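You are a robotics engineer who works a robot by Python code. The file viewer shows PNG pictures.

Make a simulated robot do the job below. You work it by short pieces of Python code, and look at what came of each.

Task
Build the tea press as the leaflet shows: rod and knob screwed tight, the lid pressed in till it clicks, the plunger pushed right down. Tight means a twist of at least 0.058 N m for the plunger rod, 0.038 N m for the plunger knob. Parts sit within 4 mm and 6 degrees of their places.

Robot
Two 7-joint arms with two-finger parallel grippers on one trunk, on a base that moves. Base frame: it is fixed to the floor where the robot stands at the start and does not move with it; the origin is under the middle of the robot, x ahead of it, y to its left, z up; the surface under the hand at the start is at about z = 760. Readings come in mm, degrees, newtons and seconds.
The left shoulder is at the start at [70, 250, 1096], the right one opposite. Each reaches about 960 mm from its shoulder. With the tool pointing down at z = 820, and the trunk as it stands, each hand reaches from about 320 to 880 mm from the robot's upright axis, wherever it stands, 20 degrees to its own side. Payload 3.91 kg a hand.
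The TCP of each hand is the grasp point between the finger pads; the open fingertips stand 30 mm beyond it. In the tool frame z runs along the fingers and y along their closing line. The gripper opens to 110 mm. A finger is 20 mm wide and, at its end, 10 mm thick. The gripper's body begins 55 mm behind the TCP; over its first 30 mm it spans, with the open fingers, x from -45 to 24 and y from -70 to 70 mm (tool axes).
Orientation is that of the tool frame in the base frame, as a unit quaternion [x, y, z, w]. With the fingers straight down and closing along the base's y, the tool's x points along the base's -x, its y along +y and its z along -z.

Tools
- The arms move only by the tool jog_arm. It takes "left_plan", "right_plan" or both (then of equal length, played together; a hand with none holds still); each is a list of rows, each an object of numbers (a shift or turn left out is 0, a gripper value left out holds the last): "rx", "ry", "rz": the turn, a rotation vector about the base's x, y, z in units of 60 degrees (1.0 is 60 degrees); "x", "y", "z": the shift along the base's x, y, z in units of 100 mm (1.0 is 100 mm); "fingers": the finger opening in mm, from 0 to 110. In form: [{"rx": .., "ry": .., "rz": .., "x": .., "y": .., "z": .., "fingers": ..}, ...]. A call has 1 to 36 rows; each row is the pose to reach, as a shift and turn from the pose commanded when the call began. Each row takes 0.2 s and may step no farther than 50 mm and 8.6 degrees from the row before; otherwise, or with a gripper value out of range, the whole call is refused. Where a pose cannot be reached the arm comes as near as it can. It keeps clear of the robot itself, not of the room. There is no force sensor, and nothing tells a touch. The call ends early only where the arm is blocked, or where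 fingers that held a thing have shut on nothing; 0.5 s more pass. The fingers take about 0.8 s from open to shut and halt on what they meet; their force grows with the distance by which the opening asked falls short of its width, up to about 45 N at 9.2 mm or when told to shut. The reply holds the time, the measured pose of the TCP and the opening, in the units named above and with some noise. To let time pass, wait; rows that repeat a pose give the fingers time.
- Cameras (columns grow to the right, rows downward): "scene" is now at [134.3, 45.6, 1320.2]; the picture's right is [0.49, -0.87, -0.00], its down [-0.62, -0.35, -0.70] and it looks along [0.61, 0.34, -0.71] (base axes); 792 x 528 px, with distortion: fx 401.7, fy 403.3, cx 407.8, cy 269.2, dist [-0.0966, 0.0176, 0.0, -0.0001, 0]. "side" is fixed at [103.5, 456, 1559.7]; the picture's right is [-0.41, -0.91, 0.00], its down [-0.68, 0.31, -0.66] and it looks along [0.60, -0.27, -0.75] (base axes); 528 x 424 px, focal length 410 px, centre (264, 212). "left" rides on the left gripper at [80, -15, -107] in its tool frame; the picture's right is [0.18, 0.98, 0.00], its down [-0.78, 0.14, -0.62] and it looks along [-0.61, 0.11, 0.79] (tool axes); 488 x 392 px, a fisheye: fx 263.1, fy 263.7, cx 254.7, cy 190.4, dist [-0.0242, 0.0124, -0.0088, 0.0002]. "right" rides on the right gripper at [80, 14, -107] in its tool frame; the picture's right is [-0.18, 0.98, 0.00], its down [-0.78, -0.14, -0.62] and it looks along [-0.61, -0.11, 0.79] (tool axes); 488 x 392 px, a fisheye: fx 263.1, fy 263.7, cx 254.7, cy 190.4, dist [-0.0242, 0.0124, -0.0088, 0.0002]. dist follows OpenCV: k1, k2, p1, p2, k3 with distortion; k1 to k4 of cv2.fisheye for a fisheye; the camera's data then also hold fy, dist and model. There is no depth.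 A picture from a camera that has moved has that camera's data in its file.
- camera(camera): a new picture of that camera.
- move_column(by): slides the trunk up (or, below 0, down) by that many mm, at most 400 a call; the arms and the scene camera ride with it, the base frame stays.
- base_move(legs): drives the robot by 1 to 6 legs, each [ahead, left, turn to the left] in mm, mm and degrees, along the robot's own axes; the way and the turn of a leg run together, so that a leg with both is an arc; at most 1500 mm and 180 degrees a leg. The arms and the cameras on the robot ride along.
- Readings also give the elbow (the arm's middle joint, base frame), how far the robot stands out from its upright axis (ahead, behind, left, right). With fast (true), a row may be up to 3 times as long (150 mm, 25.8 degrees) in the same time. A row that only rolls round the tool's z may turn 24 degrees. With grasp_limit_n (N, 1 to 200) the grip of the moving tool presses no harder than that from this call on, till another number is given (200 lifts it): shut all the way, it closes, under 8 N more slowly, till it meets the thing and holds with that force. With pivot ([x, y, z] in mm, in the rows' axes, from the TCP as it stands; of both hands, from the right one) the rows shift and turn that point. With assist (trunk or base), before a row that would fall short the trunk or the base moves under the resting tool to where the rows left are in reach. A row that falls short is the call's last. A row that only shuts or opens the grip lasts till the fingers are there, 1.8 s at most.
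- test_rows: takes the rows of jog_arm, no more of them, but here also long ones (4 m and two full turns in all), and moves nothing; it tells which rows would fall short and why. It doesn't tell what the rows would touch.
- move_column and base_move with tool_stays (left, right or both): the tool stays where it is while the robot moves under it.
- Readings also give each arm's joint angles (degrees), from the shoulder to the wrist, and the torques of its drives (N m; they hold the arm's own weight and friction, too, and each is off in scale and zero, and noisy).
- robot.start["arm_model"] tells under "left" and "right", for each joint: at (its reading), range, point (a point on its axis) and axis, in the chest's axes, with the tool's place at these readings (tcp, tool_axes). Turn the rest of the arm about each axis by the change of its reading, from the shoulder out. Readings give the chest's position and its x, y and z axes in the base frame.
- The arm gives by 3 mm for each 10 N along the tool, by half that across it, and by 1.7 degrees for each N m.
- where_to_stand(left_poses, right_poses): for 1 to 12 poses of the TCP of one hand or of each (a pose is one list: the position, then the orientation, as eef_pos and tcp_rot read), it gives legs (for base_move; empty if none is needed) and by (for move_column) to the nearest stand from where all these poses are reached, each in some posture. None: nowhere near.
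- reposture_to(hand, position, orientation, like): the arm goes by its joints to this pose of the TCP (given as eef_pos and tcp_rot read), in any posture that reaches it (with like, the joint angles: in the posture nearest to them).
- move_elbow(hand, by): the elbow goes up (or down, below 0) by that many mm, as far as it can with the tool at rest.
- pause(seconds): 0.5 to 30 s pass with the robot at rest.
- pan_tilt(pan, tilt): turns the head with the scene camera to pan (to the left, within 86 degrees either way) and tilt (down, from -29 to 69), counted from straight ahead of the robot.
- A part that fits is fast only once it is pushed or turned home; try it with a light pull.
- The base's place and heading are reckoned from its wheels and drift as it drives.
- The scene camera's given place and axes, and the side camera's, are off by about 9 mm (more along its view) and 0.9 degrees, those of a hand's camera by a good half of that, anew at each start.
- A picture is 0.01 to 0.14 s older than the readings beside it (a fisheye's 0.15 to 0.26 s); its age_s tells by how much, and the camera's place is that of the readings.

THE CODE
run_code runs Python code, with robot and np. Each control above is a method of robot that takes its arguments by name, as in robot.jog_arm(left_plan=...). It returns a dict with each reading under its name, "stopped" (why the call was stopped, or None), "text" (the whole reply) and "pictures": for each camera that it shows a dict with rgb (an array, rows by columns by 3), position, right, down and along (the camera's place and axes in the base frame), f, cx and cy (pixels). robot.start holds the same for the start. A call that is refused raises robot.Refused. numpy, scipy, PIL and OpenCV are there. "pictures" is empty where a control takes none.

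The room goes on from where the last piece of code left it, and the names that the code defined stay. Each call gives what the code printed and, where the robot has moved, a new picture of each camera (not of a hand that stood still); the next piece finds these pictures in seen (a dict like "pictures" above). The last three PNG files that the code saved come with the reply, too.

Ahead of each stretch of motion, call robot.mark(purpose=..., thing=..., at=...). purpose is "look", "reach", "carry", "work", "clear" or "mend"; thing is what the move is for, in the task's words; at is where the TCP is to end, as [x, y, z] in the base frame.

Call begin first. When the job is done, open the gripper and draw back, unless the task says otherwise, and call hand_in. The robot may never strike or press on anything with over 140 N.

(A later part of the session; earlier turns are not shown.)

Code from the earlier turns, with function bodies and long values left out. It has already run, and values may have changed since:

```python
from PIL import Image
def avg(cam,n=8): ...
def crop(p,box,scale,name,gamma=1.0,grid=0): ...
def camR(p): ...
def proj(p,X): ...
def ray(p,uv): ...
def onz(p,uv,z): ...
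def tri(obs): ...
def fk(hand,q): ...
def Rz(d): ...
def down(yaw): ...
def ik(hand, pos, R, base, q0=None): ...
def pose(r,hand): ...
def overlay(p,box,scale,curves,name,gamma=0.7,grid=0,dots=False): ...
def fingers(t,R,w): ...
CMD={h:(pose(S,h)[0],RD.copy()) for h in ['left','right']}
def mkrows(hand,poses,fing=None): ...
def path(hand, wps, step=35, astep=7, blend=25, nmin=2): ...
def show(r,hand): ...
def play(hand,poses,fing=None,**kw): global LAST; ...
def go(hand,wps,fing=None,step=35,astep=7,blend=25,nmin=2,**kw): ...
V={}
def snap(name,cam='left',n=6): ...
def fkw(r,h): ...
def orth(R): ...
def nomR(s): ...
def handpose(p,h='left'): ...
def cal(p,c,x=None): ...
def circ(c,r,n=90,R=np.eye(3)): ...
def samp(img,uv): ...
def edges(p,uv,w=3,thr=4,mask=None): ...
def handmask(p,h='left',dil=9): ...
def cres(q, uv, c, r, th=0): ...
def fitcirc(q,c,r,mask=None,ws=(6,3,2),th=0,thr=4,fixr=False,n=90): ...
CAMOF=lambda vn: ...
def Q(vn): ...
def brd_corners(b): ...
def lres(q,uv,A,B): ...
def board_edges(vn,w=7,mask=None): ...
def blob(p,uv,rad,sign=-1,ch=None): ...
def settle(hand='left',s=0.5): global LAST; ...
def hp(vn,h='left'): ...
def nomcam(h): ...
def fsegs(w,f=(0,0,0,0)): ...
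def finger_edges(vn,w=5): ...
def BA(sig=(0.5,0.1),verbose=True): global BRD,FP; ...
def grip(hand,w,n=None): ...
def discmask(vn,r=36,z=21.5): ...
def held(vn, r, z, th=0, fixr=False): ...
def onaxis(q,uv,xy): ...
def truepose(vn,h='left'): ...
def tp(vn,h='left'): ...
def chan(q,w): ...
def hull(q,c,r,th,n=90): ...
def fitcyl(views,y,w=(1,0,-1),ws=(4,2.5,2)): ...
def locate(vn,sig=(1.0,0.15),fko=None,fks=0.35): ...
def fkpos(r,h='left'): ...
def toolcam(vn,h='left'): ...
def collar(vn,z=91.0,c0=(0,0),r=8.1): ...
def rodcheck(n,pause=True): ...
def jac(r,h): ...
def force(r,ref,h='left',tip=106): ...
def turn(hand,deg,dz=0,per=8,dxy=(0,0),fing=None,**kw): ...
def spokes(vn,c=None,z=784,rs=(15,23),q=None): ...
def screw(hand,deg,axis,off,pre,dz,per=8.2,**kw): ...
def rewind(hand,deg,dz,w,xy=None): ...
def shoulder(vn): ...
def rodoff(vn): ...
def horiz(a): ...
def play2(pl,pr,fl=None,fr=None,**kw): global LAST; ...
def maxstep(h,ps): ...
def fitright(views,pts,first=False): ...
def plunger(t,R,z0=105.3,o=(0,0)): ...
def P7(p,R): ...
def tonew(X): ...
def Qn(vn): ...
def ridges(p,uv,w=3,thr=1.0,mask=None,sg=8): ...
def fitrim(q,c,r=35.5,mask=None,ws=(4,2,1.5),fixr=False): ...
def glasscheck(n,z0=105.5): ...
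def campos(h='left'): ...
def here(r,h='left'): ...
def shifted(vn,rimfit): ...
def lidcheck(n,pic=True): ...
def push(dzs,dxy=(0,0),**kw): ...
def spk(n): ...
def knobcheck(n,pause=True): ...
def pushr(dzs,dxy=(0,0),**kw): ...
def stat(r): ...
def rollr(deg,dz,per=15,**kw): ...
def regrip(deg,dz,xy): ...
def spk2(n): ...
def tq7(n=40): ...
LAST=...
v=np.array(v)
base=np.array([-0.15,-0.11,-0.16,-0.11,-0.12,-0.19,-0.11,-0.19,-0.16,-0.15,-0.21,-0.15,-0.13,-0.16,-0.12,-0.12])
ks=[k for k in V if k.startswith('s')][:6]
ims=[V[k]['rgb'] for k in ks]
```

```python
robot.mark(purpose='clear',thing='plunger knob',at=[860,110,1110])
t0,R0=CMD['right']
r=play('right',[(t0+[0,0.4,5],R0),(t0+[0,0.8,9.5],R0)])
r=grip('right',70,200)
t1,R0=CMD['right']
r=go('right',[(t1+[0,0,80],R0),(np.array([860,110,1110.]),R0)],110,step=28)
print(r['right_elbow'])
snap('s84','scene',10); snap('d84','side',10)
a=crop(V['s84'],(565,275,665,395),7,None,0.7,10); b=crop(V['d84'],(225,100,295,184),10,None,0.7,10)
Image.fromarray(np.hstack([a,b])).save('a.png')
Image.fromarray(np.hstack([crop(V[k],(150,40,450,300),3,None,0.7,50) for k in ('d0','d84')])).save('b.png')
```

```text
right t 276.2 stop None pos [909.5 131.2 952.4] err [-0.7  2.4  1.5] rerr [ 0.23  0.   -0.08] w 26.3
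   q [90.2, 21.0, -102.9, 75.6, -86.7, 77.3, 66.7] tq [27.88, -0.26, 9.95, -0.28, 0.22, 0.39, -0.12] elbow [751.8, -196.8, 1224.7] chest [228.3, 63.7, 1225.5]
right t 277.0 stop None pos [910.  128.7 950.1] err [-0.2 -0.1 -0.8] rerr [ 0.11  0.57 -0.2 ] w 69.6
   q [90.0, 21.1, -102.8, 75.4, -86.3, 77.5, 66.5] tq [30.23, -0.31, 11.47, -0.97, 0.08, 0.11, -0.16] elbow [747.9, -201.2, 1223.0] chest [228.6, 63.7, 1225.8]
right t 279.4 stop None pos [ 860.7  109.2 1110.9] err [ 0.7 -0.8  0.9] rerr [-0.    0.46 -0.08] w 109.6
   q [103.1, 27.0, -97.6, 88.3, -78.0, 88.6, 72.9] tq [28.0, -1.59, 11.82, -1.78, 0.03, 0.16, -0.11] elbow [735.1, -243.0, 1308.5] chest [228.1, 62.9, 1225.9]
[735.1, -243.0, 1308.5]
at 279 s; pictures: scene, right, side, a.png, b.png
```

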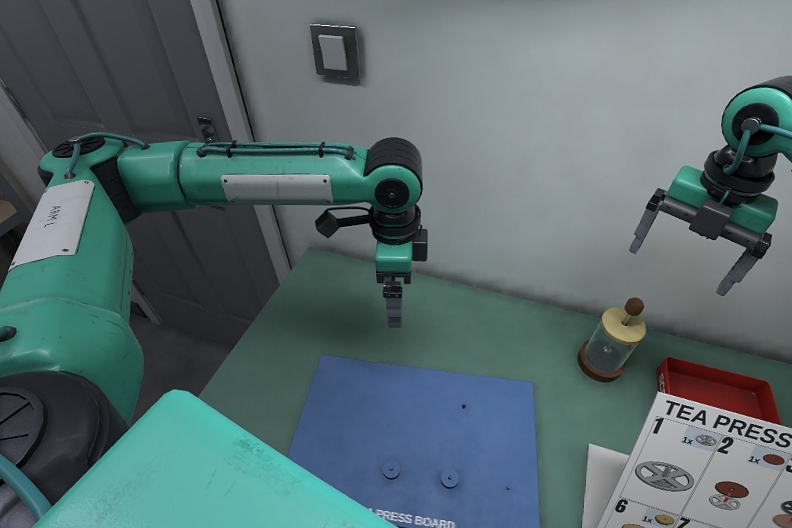

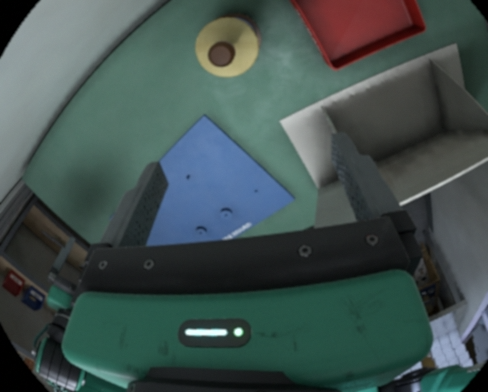

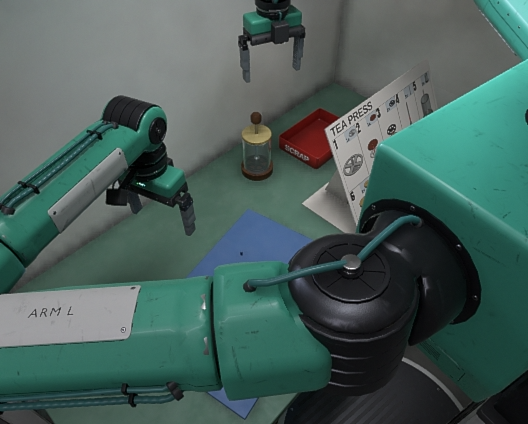

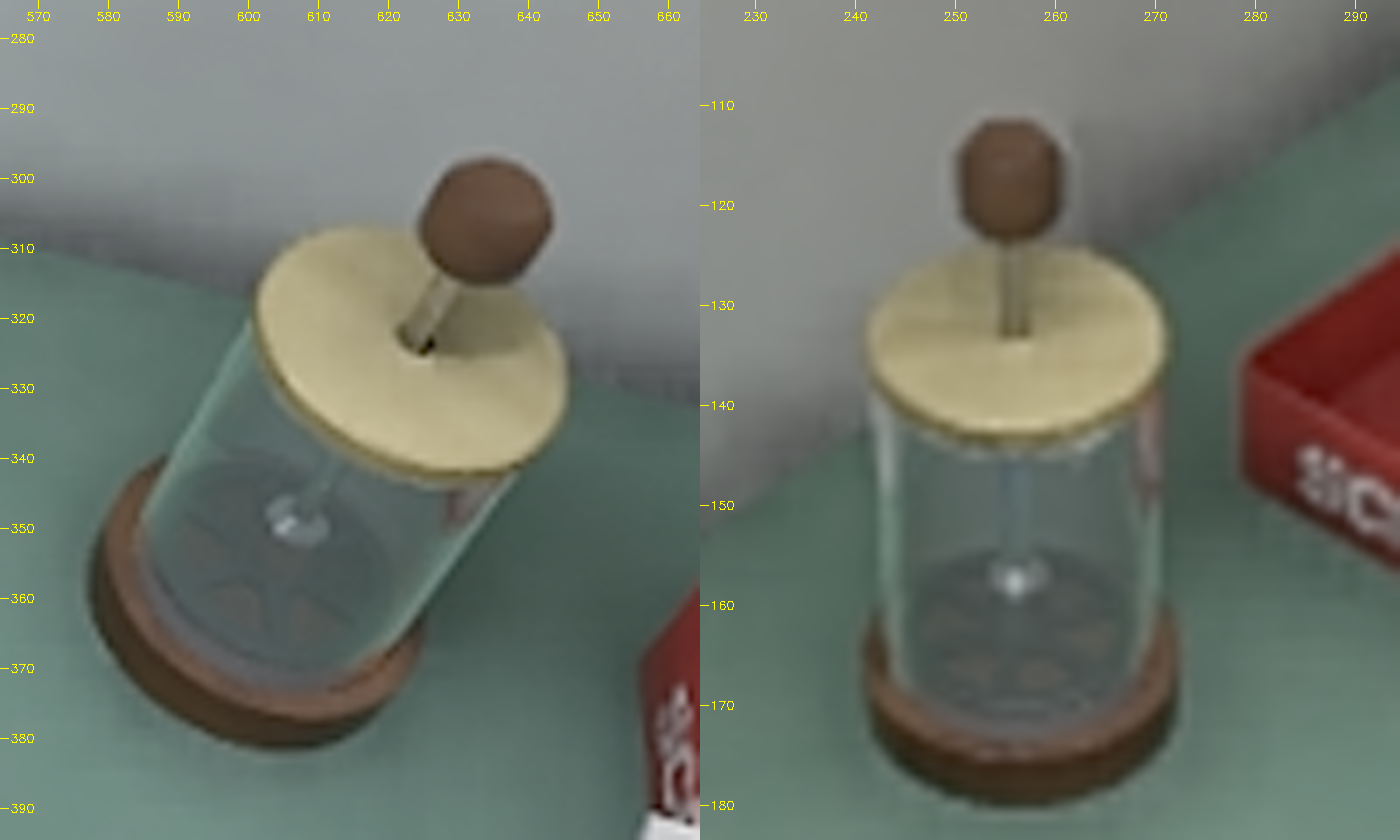

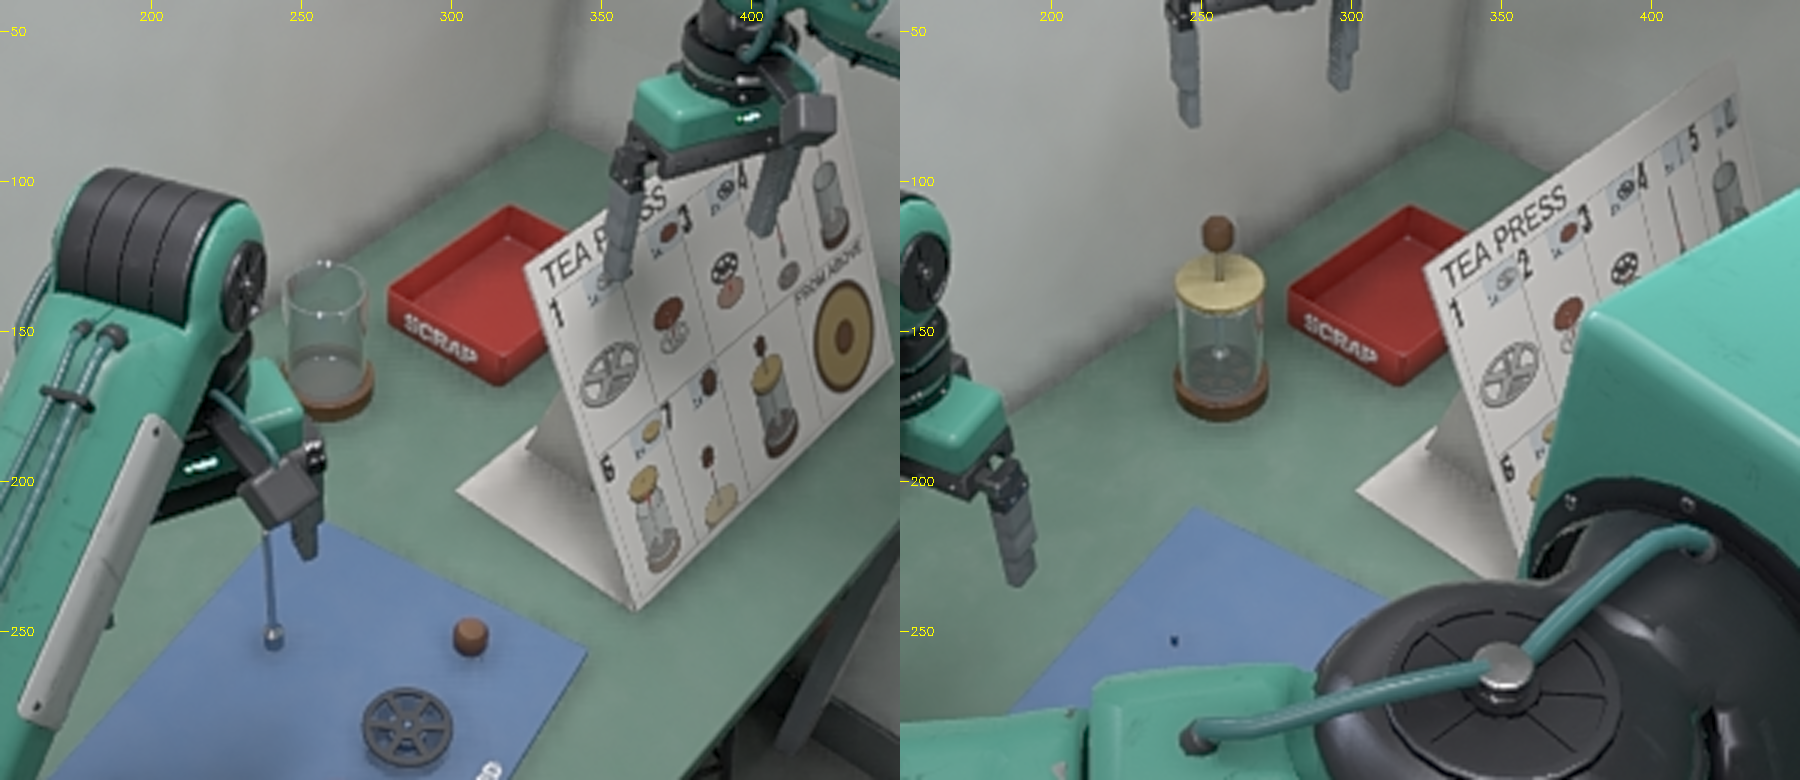

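Request:
hand_in()

```text
Handed in.
```

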